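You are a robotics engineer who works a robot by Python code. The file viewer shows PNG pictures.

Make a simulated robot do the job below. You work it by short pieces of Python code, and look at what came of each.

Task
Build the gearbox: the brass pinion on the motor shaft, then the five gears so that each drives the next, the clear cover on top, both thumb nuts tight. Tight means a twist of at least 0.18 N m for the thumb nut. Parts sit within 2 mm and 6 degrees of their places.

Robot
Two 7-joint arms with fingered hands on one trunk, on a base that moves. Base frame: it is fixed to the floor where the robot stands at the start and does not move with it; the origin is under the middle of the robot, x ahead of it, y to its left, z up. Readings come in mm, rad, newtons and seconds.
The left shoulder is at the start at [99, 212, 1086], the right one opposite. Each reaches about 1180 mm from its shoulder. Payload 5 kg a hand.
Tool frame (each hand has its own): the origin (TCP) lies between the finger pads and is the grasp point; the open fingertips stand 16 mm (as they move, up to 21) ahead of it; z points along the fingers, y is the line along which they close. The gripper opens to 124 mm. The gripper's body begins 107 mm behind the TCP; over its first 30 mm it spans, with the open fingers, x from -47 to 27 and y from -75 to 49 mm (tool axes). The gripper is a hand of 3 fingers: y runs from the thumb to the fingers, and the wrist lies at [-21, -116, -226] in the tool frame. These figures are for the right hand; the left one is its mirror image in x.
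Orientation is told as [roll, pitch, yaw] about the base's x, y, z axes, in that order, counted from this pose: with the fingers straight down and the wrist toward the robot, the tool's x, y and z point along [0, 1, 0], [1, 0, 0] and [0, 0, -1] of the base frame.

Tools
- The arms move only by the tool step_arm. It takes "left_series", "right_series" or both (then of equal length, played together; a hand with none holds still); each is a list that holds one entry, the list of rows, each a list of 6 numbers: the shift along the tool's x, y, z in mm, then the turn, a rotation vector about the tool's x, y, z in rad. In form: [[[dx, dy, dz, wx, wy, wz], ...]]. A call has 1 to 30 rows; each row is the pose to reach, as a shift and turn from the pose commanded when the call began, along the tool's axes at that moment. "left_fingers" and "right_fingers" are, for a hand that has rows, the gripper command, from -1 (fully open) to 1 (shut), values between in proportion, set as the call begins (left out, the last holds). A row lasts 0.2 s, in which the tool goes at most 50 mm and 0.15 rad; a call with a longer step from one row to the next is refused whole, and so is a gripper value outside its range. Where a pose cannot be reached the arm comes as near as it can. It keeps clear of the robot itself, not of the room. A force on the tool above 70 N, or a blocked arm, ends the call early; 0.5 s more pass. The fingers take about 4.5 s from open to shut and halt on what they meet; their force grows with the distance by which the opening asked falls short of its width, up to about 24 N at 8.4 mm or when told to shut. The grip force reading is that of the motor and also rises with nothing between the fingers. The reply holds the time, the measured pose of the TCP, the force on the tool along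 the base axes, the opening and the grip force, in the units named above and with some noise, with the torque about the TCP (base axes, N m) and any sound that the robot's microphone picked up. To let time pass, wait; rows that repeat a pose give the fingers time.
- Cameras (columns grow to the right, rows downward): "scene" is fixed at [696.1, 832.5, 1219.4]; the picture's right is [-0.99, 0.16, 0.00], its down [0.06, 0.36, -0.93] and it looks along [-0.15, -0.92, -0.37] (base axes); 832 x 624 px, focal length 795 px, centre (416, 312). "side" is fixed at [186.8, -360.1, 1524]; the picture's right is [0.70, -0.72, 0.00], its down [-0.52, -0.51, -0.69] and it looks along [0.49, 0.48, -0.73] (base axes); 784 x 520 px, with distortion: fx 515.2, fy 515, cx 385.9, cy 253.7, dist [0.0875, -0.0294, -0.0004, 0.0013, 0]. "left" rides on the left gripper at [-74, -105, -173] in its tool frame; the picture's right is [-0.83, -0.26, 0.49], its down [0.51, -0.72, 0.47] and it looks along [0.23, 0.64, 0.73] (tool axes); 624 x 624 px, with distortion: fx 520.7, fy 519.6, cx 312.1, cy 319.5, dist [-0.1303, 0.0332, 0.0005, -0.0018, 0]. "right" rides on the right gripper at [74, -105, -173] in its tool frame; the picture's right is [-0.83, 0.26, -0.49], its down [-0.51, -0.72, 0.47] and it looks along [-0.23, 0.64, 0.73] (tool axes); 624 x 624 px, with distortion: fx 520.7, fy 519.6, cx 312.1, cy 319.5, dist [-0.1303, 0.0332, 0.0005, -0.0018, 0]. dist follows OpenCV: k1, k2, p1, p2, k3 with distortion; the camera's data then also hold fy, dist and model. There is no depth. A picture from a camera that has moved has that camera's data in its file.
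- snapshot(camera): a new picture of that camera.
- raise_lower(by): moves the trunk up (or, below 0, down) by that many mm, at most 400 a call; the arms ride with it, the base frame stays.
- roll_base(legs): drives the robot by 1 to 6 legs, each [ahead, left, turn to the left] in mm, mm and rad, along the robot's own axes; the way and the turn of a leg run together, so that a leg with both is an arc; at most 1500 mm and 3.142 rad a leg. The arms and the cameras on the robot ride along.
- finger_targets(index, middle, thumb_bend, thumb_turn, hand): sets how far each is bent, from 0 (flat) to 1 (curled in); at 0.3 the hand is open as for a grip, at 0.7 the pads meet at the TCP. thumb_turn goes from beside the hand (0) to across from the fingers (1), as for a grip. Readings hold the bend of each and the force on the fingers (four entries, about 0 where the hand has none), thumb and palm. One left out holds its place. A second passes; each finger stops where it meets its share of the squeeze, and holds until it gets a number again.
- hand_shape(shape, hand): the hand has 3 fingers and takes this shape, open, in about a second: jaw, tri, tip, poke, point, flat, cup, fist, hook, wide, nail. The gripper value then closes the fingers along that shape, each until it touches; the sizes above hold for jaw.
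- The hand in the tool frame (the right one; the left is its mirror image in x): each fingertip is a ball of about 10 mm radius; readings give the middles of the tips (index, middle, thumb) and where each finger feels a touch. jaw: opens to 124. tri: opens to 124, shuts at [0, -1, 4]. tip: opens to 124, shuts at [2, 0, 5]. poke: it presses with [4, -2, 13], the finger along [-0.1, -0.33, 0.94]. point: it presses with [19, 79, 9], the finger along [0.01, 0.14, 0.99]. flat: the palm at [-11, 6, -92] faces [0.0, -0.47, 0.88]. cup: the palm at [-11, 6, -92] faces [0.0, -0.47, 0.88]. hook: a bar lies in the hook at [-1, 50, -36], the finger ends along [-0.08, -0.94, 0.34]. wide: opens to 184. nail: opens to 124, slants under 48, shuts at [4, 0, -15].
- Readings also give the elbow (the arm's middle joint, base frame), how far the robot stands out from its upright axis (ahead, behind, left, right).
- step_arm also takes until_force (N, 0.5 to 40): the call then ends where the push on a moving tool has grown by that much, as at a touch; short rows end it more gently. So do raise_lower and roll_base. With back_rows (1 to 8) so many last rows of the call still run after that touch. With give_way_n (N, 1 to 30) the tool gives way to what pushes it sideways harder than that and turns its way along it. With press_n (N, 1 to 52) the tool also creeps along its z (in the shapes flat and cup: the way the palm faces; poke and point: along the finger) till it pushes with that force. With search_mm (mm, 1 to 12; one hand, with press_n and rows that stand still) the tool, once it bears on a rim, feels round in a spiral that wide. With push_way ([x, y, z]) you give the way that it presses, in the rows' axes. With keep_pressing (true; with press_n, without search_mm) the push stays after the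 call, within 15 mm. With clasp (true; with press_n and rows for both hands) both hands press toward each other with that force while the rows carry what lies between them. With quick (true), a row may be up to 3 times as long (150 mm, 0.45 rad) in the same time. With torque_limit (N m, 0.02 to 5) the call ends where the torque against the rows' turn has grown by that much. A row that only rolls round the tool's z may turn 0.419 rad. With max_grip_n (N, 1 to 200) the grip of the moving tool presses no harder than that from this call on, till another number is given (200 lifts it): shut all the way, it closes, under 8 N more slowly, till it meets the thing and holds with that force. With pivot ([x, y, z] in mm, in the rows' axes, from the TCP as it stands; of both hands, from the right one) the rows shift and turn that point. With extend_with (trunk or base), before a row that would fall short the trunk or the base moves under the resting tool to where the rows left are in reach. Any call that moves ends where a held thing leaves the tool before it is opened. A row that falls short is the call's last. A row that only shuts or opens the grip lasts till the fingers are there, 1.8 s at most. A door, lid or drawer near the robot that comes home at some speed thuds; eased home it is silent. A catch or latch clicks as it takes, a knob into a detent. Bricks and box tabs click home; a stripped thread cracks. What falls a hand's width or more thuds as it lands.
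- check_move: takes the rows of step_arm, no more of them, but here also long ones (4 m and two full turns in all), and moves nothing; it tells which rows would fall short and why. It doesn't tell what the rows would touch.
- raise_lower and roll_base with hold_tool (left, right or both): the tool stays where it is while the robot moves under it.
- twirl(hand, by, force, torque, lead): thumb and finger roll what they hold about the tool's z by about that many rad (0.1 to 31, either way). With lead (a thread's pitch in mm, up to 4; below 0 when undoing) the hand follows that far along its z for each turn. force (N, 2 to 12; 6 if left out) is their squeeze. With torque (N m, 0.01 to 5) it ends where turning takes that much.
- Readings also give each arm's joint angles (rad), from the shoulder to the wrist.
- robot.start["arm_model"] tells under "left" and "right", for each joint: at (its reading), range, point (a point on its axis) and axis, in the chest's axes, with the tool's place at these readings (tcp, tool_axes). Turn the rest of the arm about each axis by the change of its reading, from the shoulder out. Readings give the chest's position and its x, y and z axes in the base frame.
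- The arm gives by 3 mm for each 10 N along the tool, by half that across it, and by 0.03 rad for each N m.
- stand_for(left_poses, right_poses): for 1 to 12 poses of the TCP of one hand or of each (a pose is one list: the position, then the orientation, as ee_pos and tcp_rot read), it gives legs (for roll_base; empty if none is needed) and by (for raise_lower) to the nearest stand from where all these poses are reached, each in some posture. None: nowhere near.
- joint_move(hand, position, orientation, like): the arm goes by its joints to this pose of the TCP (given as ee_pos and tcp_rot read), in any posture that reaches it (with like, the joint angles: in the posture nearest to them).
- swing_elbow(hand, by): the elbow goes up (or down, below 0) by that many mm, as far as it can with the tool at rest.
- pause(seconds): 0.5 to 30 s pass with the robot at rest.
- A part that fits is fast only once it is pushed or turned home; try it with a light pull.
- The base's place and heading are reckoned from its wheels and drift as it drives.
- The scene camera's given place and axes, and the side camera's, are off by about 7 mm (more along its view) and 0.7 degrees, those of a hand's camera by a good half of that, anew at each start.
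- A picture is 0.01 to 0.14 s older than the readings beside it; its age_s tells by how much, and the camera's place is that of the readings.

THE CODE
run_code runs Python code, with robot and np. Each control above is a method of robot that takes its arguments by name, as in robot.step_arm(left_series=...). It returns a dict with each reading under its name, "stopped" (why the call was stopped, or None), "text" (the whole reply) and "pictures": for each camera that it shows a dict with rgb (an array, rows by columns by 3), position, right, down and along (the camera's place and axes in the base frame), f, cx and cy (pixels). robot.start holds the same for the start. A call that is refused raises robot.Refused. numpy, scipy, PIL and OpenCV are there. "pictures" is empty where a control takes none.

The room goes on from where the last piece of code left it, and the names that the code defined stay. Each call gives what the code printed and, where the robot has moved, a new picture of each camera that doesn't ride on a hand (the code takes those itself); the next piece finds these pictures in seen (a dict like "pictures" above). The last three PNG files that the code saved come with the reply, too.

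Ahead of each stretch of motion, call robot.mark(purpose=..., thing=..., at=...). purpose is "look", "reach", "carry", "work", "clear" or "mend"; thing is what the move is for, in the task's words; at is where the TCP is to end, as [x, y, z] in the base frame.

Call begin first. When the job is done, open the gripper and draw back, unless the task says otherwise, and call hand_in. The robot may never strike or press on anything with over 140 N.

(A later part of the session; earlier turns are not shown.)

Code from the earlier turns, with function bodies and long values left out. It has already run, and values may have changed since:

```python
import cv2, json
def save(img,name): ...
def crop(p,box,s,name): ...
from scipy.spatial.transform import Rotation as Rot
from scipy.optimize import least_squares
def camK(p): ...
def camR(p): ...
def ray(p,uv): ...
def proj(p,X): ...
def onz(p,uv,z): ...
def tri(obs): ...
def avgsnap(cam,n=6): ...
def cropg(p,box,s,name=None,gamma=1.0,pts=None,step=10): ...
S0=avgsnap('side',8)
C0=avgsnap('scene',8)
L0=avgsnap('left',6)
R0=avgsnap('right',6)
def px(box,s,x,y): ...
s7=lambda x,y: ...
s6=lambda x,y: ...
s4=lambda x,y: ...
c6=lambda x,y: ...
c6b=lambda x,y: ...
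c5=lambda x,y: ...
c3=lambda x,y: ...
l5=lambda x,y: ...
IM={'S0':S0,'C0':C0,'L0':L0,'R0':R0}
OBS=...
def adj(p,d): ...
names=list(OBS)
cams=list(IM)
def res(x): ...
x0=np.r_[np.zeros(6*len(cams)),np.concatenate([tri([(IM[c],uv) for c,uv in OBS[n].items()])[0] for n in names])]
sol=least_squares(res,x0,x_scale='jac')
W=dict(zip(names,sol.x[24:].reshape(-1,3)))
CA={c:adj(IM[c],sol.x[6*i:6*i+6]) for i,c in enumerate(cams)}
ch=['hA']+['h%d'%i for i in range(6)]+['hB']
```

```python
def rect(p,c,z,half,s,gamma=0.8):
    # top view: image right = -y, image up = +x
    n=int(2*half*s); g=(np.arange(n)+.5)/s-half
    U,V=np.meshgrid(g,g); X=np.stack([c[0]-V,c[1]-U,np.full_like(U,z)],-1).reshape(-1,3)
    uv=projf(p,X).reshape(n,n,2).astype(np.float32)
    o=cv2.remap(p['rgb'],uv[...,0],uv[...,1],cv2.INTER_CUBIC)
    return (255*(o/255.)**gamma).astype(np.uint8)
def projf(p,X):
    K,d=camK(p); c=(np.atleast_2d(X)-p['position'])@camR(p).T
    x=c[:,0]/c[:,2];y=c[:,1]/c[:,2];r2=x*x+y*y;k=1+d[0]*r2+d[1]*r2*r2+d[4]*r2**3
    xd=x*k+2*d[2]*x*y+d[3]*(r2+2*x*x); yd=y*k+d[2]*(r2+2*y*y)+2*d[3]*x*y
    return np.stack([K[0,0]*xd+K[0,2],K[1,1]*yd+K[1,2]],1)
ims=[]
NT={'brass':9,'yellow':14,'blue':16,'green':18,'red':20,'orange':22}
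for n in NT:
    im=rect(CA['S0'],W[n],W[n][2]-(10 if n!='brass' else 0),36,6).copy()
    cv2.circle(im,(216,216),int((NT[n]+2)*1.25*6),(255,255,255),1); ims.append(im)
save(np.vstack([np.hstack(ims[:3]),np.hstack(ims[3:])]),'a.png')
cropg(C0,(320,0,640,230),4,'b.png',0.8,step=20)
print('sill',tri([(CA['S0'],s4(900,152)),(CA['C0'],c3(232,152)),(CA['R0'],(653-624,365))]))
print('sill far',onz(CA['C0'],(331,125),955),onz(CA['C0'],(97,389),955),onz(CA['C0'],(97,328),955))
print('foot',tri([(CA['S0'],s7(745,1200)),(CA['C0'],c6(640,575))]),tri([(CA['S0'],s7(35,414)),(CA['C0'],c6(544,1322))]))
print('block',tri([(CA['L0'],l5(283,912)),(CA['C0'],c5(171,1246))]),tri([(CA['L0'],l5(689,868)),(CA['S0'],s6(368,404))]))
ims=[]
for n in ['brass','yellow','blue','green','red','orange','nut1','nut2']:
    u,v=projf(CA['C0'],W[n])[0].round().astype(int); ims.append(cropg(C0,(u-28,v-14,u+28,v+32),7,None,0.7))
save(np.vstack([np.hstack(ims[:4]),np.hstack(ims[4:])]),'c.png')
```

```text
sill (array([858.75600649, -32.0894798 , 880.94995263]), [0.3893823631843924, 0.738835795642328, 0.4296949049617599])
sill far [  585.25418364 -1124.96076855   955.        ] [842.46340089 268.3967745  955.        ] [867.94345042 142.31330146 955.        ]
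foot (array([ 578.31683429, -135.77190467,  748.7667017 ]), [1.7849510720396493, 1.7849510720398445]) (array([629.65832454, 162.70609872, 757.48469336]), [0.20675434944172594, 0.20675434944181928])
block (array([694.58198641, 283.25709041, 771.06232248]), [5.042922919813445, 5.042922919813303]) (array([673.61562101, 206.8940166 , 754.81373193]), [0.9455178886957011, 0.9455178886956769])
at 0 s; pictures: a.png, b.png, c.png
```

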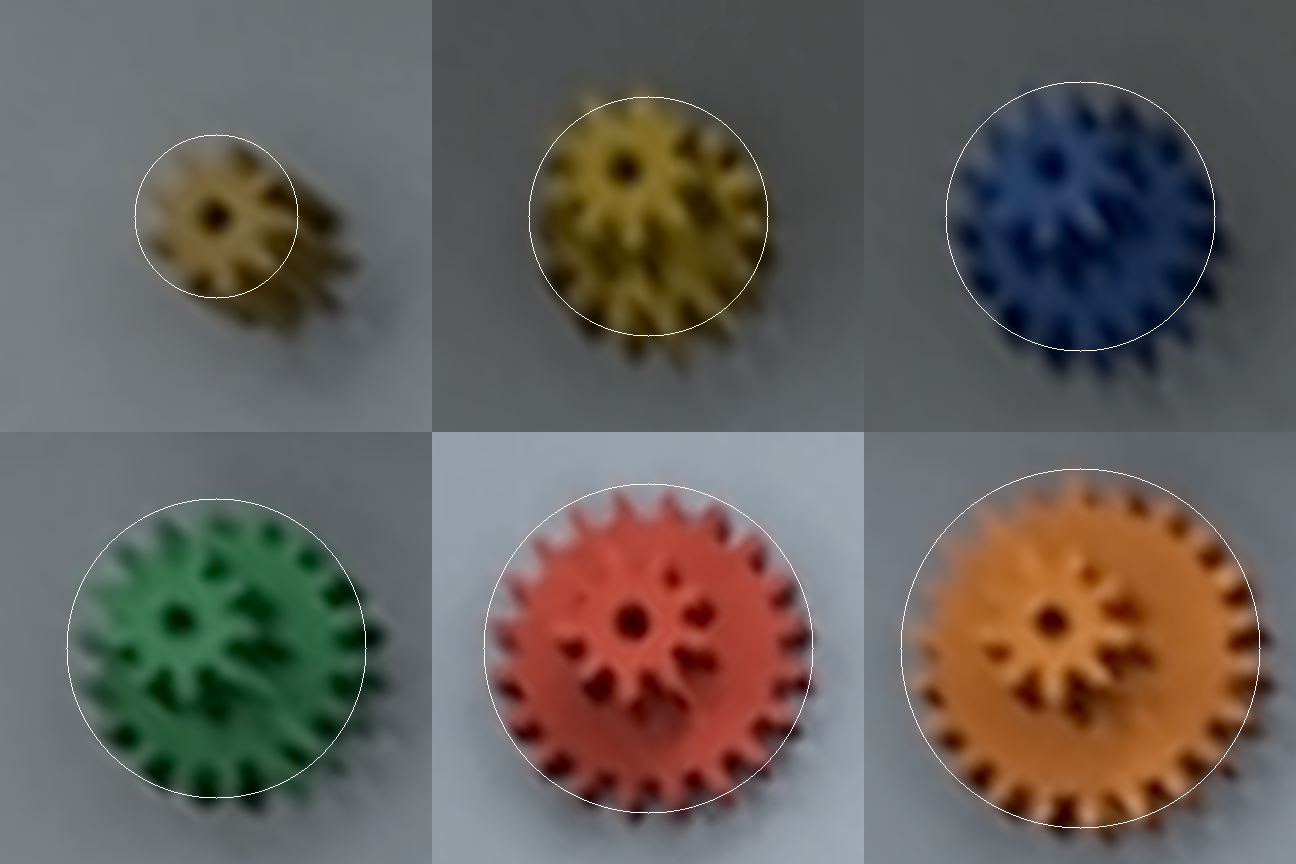

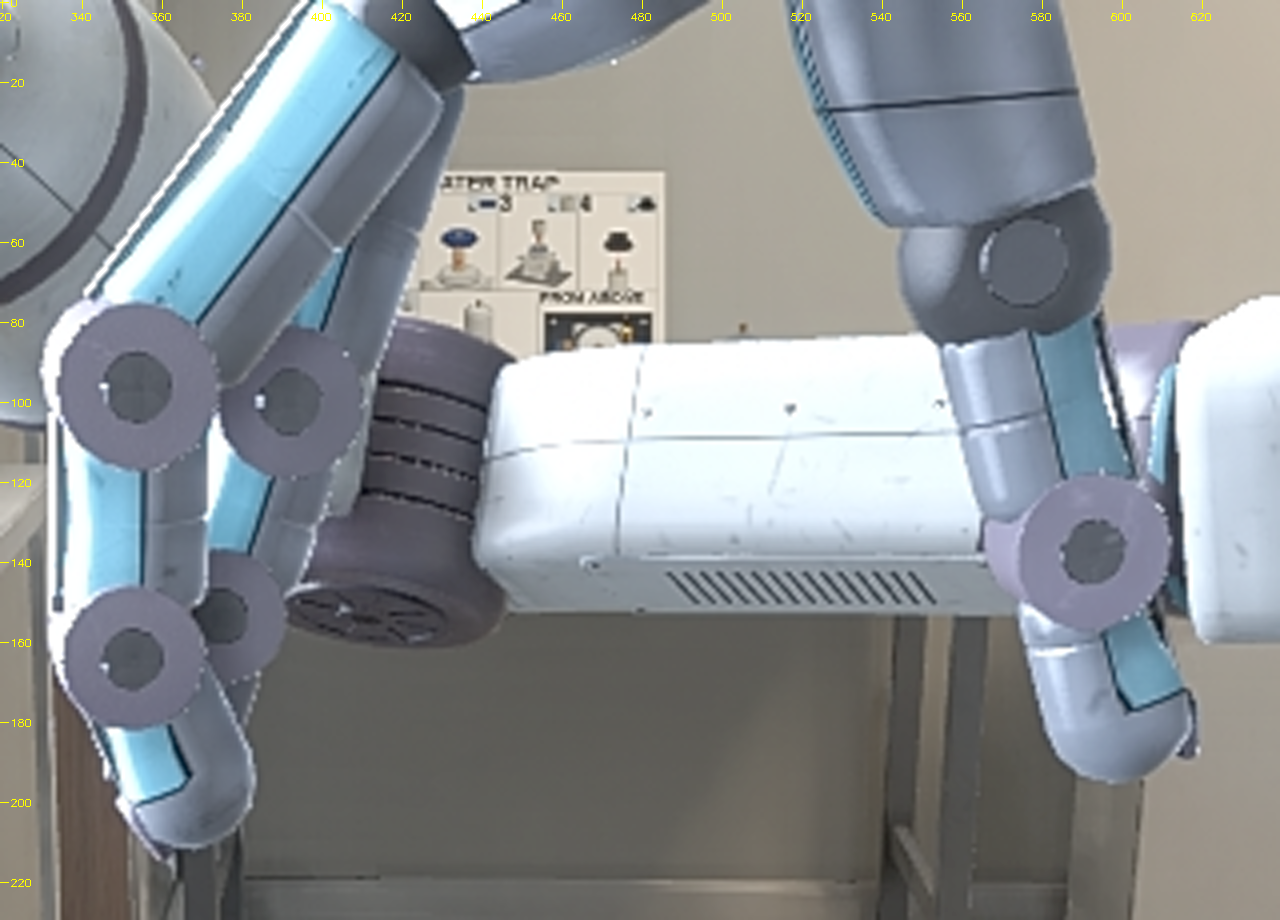

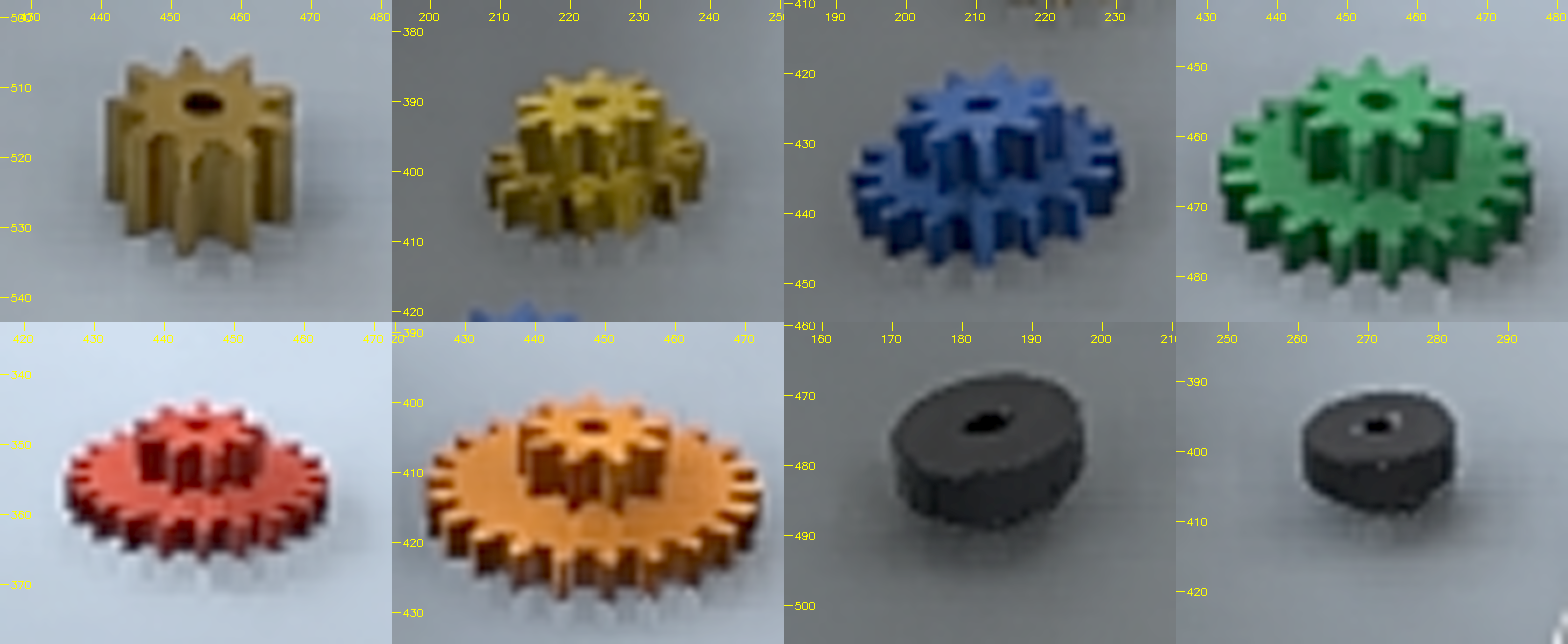

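```python
RB=np.array([[0,1,0],[1,0,0],[0,0,-1.]]).T
def Rt(rpy): return Rot.from_euler('xyz',rpy).as_matrix()@RB
def Ry(deg): return Rt([0,0,np.radians(deg)])
ST={'r':robot.start}
CMD={'p':np.array(robot.start['left_ee_pos'],float),'R':Rt([0,0,0])}
LOG=[]
def pose(r=None):
    r=r or ST['r']; return np.array(r['left_ee_pos'],float),Rt(r['left_tcp_rot'])
def show(r):
    print('t',r['time_s'],'stop',r['stopped'],'pos',r['left_ee_pos'],'rot',np.degrees(r['left_tcp_rot']).round(2),'F',r['left_wrist_force'],'T',r['left_torque'],'gap',r['left_finger_gap'],'grip',r['left_gripper_force'],'ff',r['left_finger forces'],'tips',r['left_fingertips'])
def mkrows(ps,Rs,p0=None,R0=None):
    p0=CMD['p'] if p0 is None else p0; R0=CMD['R'] if R0 is None else R0
    return [[float(v) for v in np.r_[R0.T@(p-p0),Rot.from_matrix(R0.T@R).as_rotvec()]] for p,R in zip(ps,Rs)]
def curve(pts,rad):
    pts=[np.array(p,float) for p in pts]; out=[pts[0]]
    for i in range(1,len(pts)-1):
        a,b,c=pts[i-1:i+2]; la=np.linalg.norm(a-b); lc=np.linalg.norm(c-b)
        ra=min(rad,la*(0.9 if i==1 else .5)); rc=min(rad,lc*(0.9 if i==len(pts)-2 else .5))
        A=b+(a-b)/la*ra; C=b+(c-b)/lc*rc
        for t in np.linspace(0,1,15): out.append((1-t)**2*A+2*t*(1-t)*b+t*t*C)
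    out.append(pts[-1]); return np.array(out)
def plan(way,R1=None,v=30,rad=35,nmin=2,rs=(0,1),p0=None,R0=None):
    p0=CMD['p'] if p0 is None else p0; R0=CMD['R'] if R0 is None else R0
    R1=R0 if R1 is None else R1
    c=curve([p0]+list(way),rad); s=np.r_[0,np.cumsum(np.linalg.norm(np.diff(c,axis=0),axis=1))]+np.arange(len(c))*1e-9
    w=Rot.from_matrix(R0.T@R1).as_rotvec()
    for n in range(nmin,31):
        t=np.arange(0,n+1)/n; u=.5-.5*np.cos(np.pi*t)
        k=np.clip((u-rs[0])/(rs[1]-rs[0]),0,1)
        if np.diff(u).max()*s[-1]<=v and np.diff(k).max()*np.linalg.norm(w)<=0.135: break
    ps=[np.array([np.interp(x*s[-1],s,c[:,j]) for j in range(3)]) for x in u[1:]]
    Rs=[R0@Rot.from_rotvec(w*x).as_matrix() for x in k[1:]]
    return ps,Rs
def run(ps,Rs,g=None,quiet=False,**kw):
    a=dict(left_series=[mkrows(ps,Rs)],**kw)
    if g is not None: a['left_fingers']=float(g)
    r=robot.step_arm(**a); ST['r']=r; LOG.append({k:v for k,v in r.items() if k!='pictures'})
    if r['stopped'] or 'press_n' in kw or 'give_way_n' in kw: CMD['p'],CMD['R']=pose(r)
    else: CMD['p'],CMD['R']=ps[-1].copy(),Rs[-1].copy()
    if not quiet: show(r)
    return r
def go(way,R1=None,g=None,v=30,rad=35,nmin=2,rs=(0,1),hold=0,**kw):
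    ps,Rs=plan(way,R1,v,rad,nmin,rs); ps+= [ps[-1]]*hold; Rs+=[Rs[-1]]*hold
    return run(ps,Rs,g,**kw)
gv=lambda gap:1-2*gap/124.
for n,yaw,dz in [('brass',-10,0),('s0',-10,-45),('blue',-60,0),('yellow',-70,0),('red',-10,0),('red',-30,0),('green',-10,0),('orange',-10,0),('s5',-10,50),('pB',-10,30),('h3',-103,0),('nut1',-60,0),('nut2',-30,0)]:
    r=robot.check_move(left_series=[mkrows([W[n]+[0,0,dz]],[Ry(yaw)])]); print(n,yaw,r['text'])
print(onz(CA['C0'],(97,389),881),onz(CA['C0'],(97,328),881),onz(CA['C0'],(331,125),881),onz(CA['C0'],(0,500),881),onz(CA['C0'],(0,598),755))
```

```text
brass -10 every row is in reach
left fingertips at the last pose, as now bent (base frame): [[622.0, 185.0, 766.0], [626.0, 209.0, 765.0], [483.0, 218.0, 768.0]]
s0 -10 every row is in reach
left fingertips at the last pose, as now bent (base frame): [[722.0, 65.0, 817.0], [727.0, 89.0, 816.0], [583.0, 98.0, 819.0]]
blue -60 every row is in reach
left fingertips at the last pose, as now bent (base frame): [[824.0, -67.0, 769.0], [846.0, -54.0, 768.0], [761.0, 62.0, 771.0]]
yellow -70 every row is in reach
left fingertips at the last pose, as now bent (base frame): [[805.0, -158.0, 769.0], [828.0, -149.0, 768.0], [764.0, -20.0, 771.0]]
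red -10 left hand would fall short: row 1 (row 1: joint 4 at its end (1 is at the shoulder); short by 393.0 mm and 0.105 rad; another posture of the arm reaches the last pose; with extend_with the robot looks for a place from which the rows are in reach)
left fingertips at the last pose, as now bent (base frame): [[556.0, -199.0, 769.0], [561.0, -174.0, 768.0], [417.0, -165.0, 771.0]]
red -30 left hand would fall short: row 1 (row 1: joint 4 at its end (1 is at the shoulder); short by 369.0 mm and 0.297 rad; another posture of the arm reaches the last pose; with extend_with the robot looks for a place from which the rows are in reach)
left fingertips at the last pose, as now bent (base frame): [[545.0, -221.0, 769.0], [558.0, -199.0, 768.0], [426.0, -142.0, 771.0]]
green -10 left hand would fall short: row 1 (row 1: joint 4 at its end (1 is at the shoulder); short by 200.0 mm and 0.07 rad; the last pose is in reach with the trunk moved by 50.0 mm; with extend_with the robot looks for a place from which the rows are in reach)
left fingertips at the last pose, as now bent (base frame): [[602.0, 86.0, 769.0], [606.0, 111.0, 768.0], [462.0, 120.0, 771.0]]
orange -10 left hand would fall short: row 1 (row 1: joint 4 at its end (1 is at the shoulder); short by 278.0 mm and 0.105 rad; another posture of the arm reaches the last pose; with extend_with the robot looks for a place from which the rows are in reach)
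left fingertips at the last pose, as now bent (base frame): [[585.0, -31.0, 769.0], [589.0, -6.0, 768.0], [446.0, 3.0, 771.0]]
s5 -10 every row is in reach
left fingertips at the last pose, as now bent (base frame): [[703.0, -93.0, 913.0], [708.0, -68.0, 912.0], [564.0, -59.0, 915.0]]
pB -10 every row is in reach
left fingertips at the last pose, as now bent (base frame): [[691.0, -138.0, 903.0], [695.0, -113.0, 902.0], [551.0, -104.0, 905.0]]
h3 -103 every row is in reach
left fingertips at the last pose, as now bent (base frame): [[717.0, 159.0, 770.0], [741.0, 153.0, 769.0], [758.0, 296.0, 772.0]]
nut1 -60 every row is in reach
left fingertips at the last pose, as now bent (base frame): [[845.0, 29.0, 765.0], [867.0, 42.0, 764.0], [781.0, 158.0, 767.0]]
nut2 -30 every row is in reach
left fingertips at the last pose, as now bent (base frame): [[786.0, -112.0, 765.0], [798.0, -91.0, 764.0], [667.0, -33.0, 767.0]]
[884.05061942 112.16779854 881.        ] [916.57765516 -48.78642681 881.        ] [  555.70536277 -1666.54894024   881.        ] [916.22218302 292.08340491 881.        ] [952.69963808 244.30791803 755.        ]
at 0 s; pictures: scene, side
```

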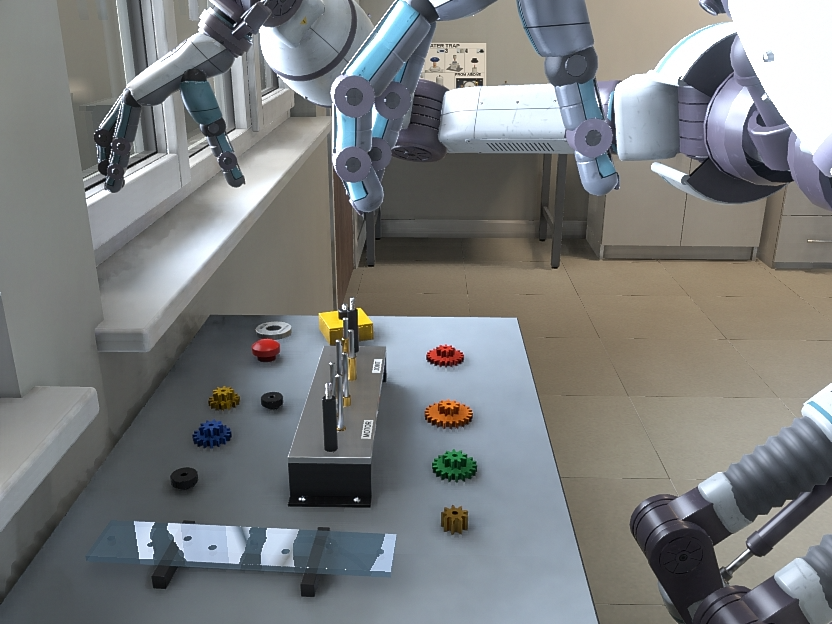

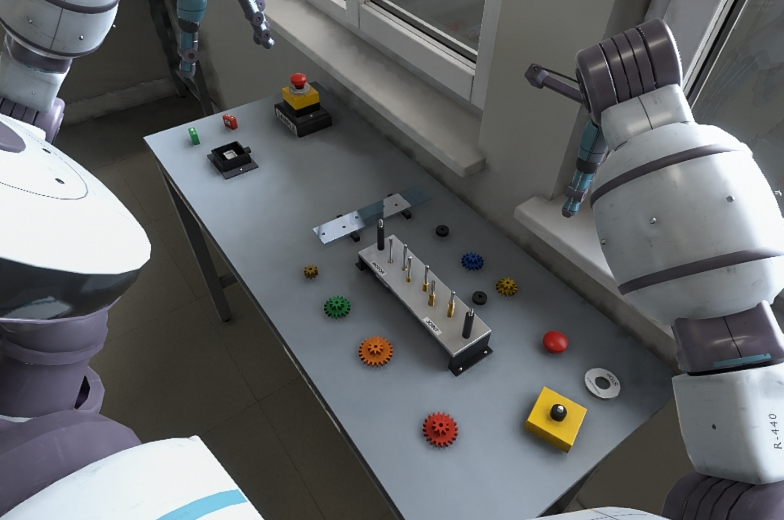

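```python
def chk(seq,hand='left'):
    if hand=='left': rows=mkrows([s[0] for s in seq],[Ry(s[1]) for s in seq]); r=robot.check_move(left_series=[rows])
    else: rows=mkrows([s[0] for s in seq],[Ry(s[1]) for s in seq],np.array(ST['r']['right_ee_pos']),Rt(ST['r']['right_tcp_rot'])); r=robot.check_move(right_series=[rows])
    return r['text'].split('\n')[0]
up=lambda n,z:np.array([W[n][0],W[n][1],z])
for n,s in [('red','s3'),('green','s4'),('orange','s5'),('brass','s0')]:
    for yaw in [-10,-30,-50]:
        print('L',n,yaw,chk([(up('s2',920),-10),(up(n,900),yaw),(up(n,770),yaw),(up(n,920),yaw),(up(s,920),-10)]))
    for yaw in [-10,20]:
        print('R',n,yaw,chk([(up('s2',920),-10),(up(n,900),yaw),(up(n,770),yaw),(up(n,920),yaw),(up(s,920),-10)],'right'))
AM=robot.start['arm_model']
def fk(q,hand='left'):
    m=AM[hand]; R=np.eye(3); t=np.zeros(3); pts=[]
    for i in range(7):
        p=np.array(m['point'][i]); a=np.array(m['axis'][i]); pts.append(R@p+t)
        Ri=Rot.from_rotvec(a/np.linalg.norm(a)*(q[i]-m['at'][i])).as_matrix(); t=t+R@(p-Ri@p); R=R@Ri
    return R@np.array(m['tcp'])+t,R@np.array(m['tool_axes']).T,np.array(pts)
q=list(AM['left']['at']); q[3]=2.513; P=fk(q)[2]; print(np.linalg.norm(P[5]-P[1]))
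print(robot.stand_for(left_poses=[list(up(n,770))+[0,0,-0.17] for n in ['brass','green','orange','red']]+[list(up('s0',920))+[0,0,-.17],list(up('green',920))+[0,0,-.17],list(up('yellow',770))+[0,0,-1.2]]))
```

```text
L red -10 every row is in reach
L red -30 every row is in reach
L red -50 every row is in reach
R red -10 right hand would fall short: row 2, 3, 4, 5 (row 2: joint 4 at its end (1 is at the shoulder); short by 100.0 mm and 0.0 rad; another posture of the arm reaches the last pose; with extend_with the robot looks for a place from which the rows are in reach)
R red 20 right hand would fall short: row 2, 3, 4, 5 (row 2: joint 4 at its end (1 is at the shoulder); short by 107.0 mm and 0.209 rad; another posture of the arm reaches the last pose; with extend_with the robot looks for a place from which the rows are in reach)
L green -10 left hand would fall short: row 2, 3, 4 (row 2: joint 4 at its end (1 is at the shoulder); short by 24.0 mm and 0.0 rad; another posture of the arm reaches the last pose; with extend_with the robot looks for a place from which the rows are in reach)
L green -30 left hand would fall short: row 2, 3, 4 (row 2: joint 4 at its end (1 is at the shoulder); short by 9.0 mm and 0.017 rad; another posture of the arm reaches the last pose; with extend_with the robot looks for a place from which the rows are in reach)
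L green -50 every row is in reach
R green -10 every row is in reach
R green 20 every row is in reach
L orange -10 every row is in reach
L orange -30 every row is in reach
L orange -50 every row is in reach
R orange -10 every row is in reach
R orange 20 right hand would fall short: row 2, 3, 4 (row 2: joint 4 at its end (1 is at the shoulder); short by 5.0 mm and 0.017 rad; another posture of the arm reaches the last pose; with extend_with the robot looks for a place from which the rows are in reach)
L brass -10 left hand would fall short: row 2, 3, 4 (row 2: joint 4 at its end (1 is at the shoulder); short by 13.0 mm and 0.0 rad; another posture of the arm reaches the last pose; with extend_with the robot looks for a place from which the rows are in reach)
L brass -30 every row is in reach
L brass -50 every row is in reach
R brass -10 every row is in reach
R brass 20 every row is in reach
354.4071193472112
{'stopped': None, 'text': 'legs: [[0.0, 75.0, 0.0]]\nby: 0.0', 'legs': [[0.0, 75.0, 0.0]], 'by': 0.0, 'pictures': {}}
at 0 s; pictures: scene, side
```

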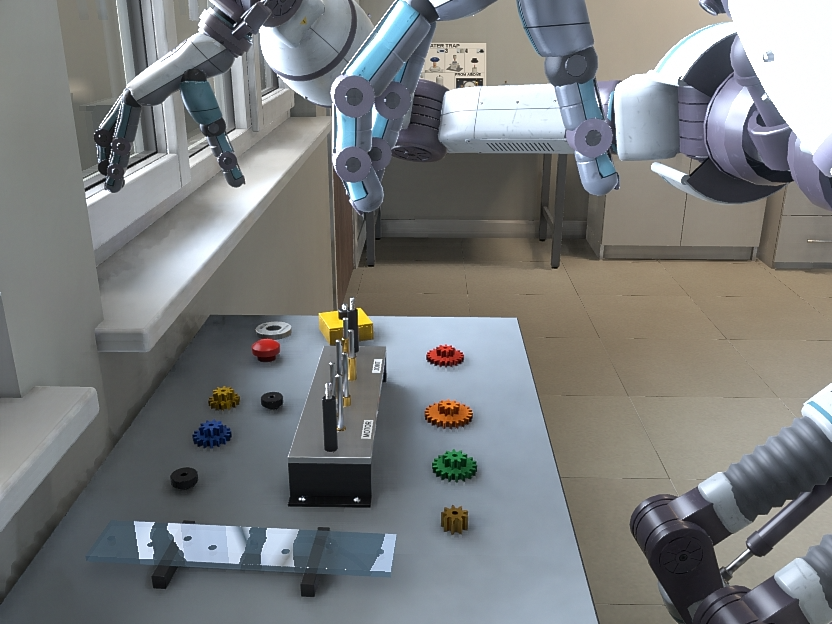

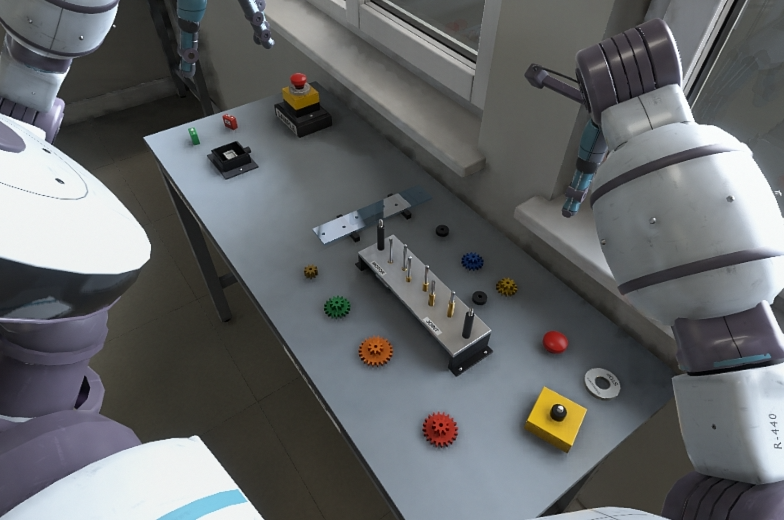

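```python
tgt=up('brass',850)
ps,Rs=plan([up('brass',930)+[15,20,0],tgt],Ry(-50),v=38,rad=70,rs=(0,.8))
print(robot.check_move(left_series=[mkrows(ps,Rs)])['text'])
robot.mark(purpose='reach',thing='brass pinion',at=[float(x) for x in up('brass',771)])
r=run(ps,Rs,gv(50)); print(r['text'])
def hsnap(n=5):
    p=avgsnap('left',n); p['tcp'],p['R']=pose(); p['tips']=np.array(ST['r']['left_fingertips']); p['cmd']=(CMD['p'].copy(),CMD['R'].copy()); return p
for i in range(4):
    q=robot.snapshot(camera='left')['pictures']['left']; print(q['position'],q['along'],q['right'])
L1=hsnap(); C1=avgsnap('scene',4); S1=avgsnap('side',4)
cropg(L1,(0,0,624,624),2,'a.png',0.8,pts=projf(L1,np.array(list(W.values())+list(L1['tcp']+L1['tips']@L1['R'].T))),step=50)
```

```text
every row is in reach
left fingertips at the last pose, as now bent (base frame): [[592.0, 146.0, 846.0], [611.0, 162.0, 845.0], [507.0, 261.0, 848.0]]
t 3.3 stop None pos [553.2, 206.7, 849.7] rot [  0.06   0.23 -49.79] F [0.4, 0.5, 0.0] T [0.0, -0.03, -0.01] gap 49.6 grip 0.0 ff [0.1, 0.0, 0.0, 0.0, 0.0, 0.0] tips [[-8.0, 35.1, 4.7], [15.1, 34.6, 5.0], [-0.8, -35.9, 3.6]]
time_s: 3.3
left_ee_pos: [553.2, 206.7, 849.7]
left_tcp_rot: [0.001, 0.004, -0.869]
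left_wrist_force: [0.4, 0.5, 0.0]
left_torque: [0.0, -0.03, -0.01]
left_finger_gap: 49.6
left_gripper_force: 0.0
left_shape: jaw
left_bend: [0.54, 0.54, 0.54, 1.0]
left_finger forces: [0.1, 0.0, 0.0, 0.0, 0.0, 0.0]
left_fingertips: [[-8.0, 35.1, 4.7], [15.1, 34.6, 5.0], [-0.8, -35.9, 3.6]]
left_joint angles: [1.201, 1.129, -0.454, 2.384, 1.339, -1.309, 0.131]
left_elbow: [246.0, 635.6, 918.4]
right_ee_pos: [833.2, -164.8, 1023.6]
right_tcp_rot: [0.0, 0.001, 0.001]
right_wrist_force: [-1.1, -0.6, 1.1]
right_torque: [-0.01, -0.02, 0.01]
right_finger_gap: 123.8
right_gripper_force: 0.0
right_shape: jaw
right_bend: [0.3, 0.3, 0.3, 0.97]
right_finger forces: [0.0, 0.0, 0.1, 0.0, 0.0, 0.0]
right_fingertips: [[9.0, 70.9, 4.3], [-16.5, 72.1, 5.4], [0.1, -71.9, 2.3]]
right_joint angles: [2.035, 0.702, -0.984, 1.763, -2.152, 1.669, -2.292]
right_elbow: [480.8, -494.6, 1042.5]
left joints allow a turn about the tool's z of: [3.491, -0.524]
trunk travel left (down, up): [-275.0, 289.0]
robot x, y, heading: [0.7, -0.6, 0.002]
stands out: [930.0, 297.0, 731.0, 593.0]
chest position: [82.5, 0.5, 1097.7]
chest axes: [[0.8072, 0.0, -0.5903], [0.0, 1.0, 0.0], [0.5903, 0.0, 0.8072]]
[ 430.2  239.1 1023.1] [ 0.5879 -0.3389 -0.7346] [-0.805  -0.3345 -0.49  ]
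[ 430.2  239.1 1023.1] [ 0.5879 -0.3389 -0.7346] [-0.805  -0.3345 -0.49  ]
[ 430.2  239.1 1023.1] [ 0.5879 -0.3389 -0.7346] [-0.805  -0.3345 -0.49  ]
[ 430.2  239.1 1023.1] [ 0.5879 -0.3389 -0.7346] [-0.805  -0.3345 -0.49  ]
at 3 s; pictures: scene, side, a.png
```

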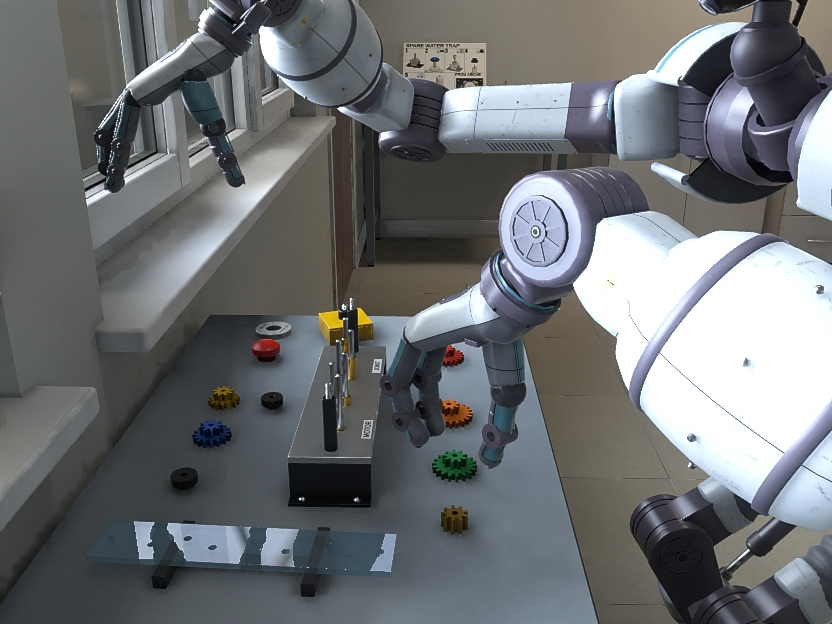

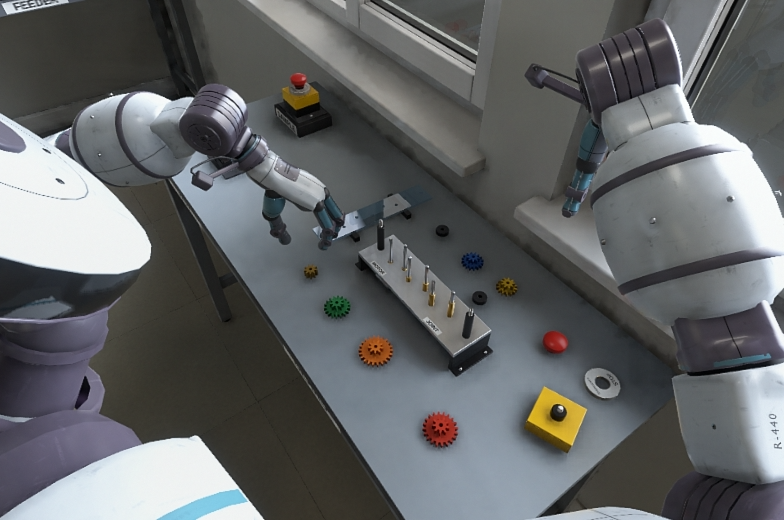

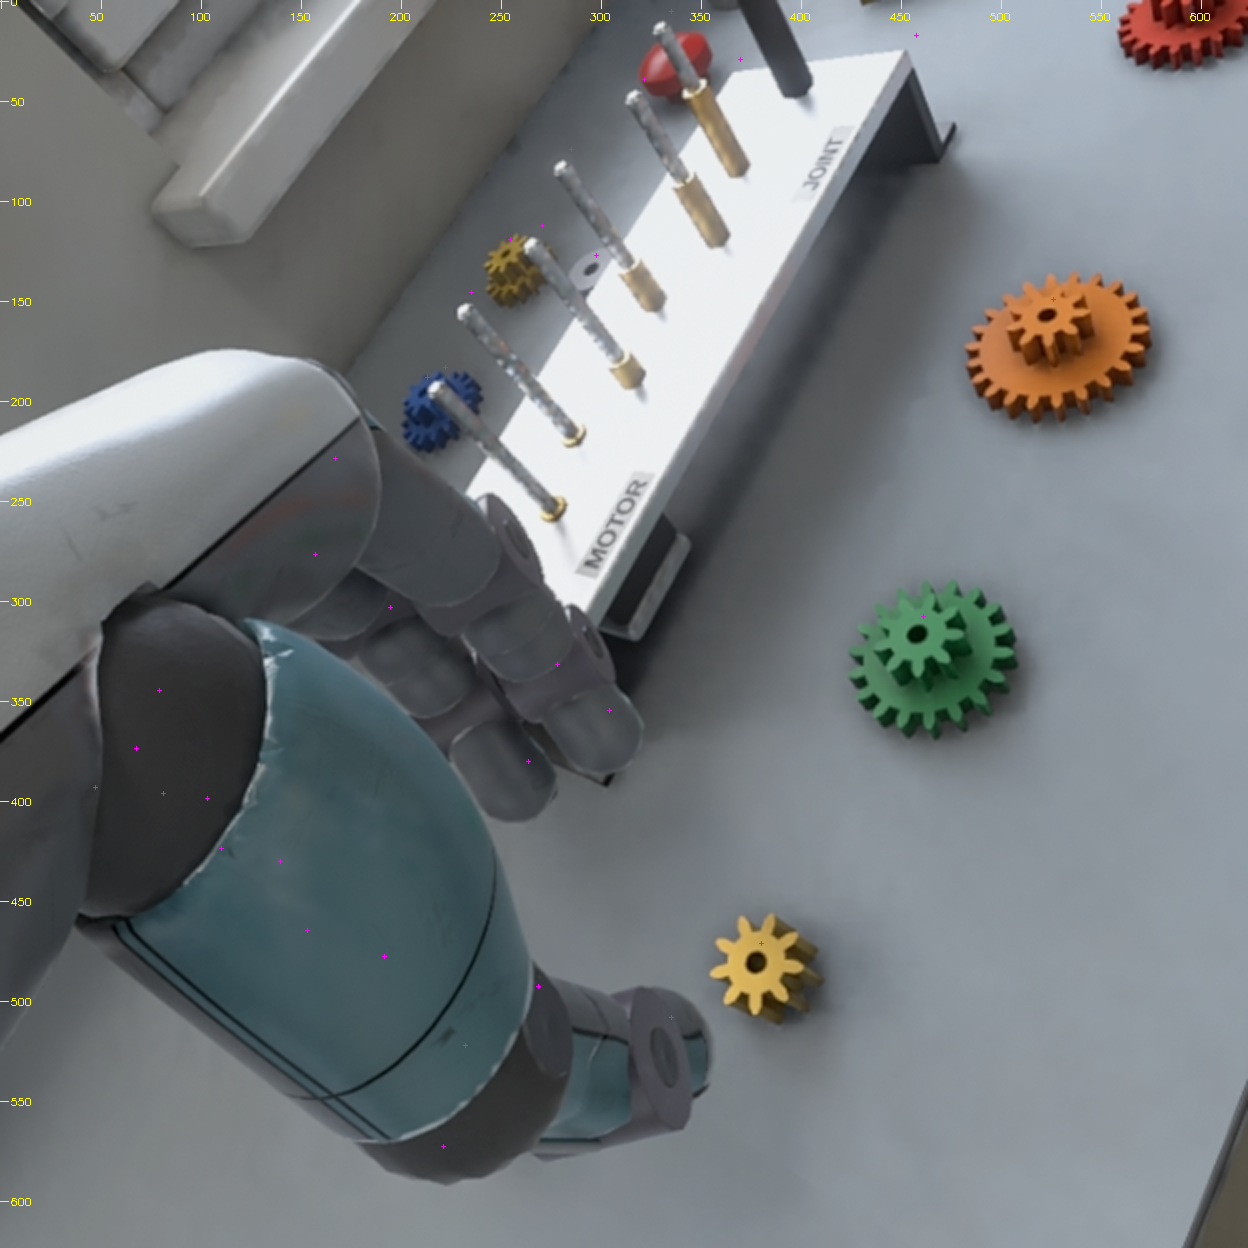

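```python
L0['tcp'],L0['R']=pose(robot.start); L0['tips']=np.array(robot.start['left_fingertips'])
for L in [L0,L1]: print(L['R'].T@(L['position']-L['tcp']), (camR(L)@L['R']).round(4))
cropg(L1,(200,0,490,280),5,'a.png',1.3)
cropg(L1,(215,280,520,580),5,'b.png',0.7)
a=cropg(C1,(375,380,525,480),6,None,0.7); b=cropg(C0,(85,115,255,200),6,None,0.7); c=cropg(L0,(190,260,320,365),6,None,0.7); d=cropg(L1,(475,125,585,220),6,None,0.7)
def tile(ims,nc):
    h=max(i.shape[0] for i in ims); w=max(i.shape[1] for i in ims); nr=-(-len(ims)//nc)
    o=np.zeros((h*nr,w*nc,3),np.uint8)
    for k,i in enumerate(ims): o[k//nc*h:k//nc*h+i.shape[0],k%nc*w:k%nc*w+i.shape[1]]=i
    return o
save(tile([a,c,d],2),'c.png')
```

```text
[ -73.7759264  -103.52644821 -172.32631025] [[-0.8298 -0.2624  0.4926]
 [ 0.5076 -0.7215  0.4707]
 [ 0.232   0.6407  0.7319]]
[ -72.84294617 -104.84375584 -173.05493941] [[-0.8312 -0.2623  0.4902]
 [ 0.5064 -0.7212  0.4728]
 [ 0.2294  0.6413  0.7323]]
at 3 s; pictures: a.png, b.png, c.png
```

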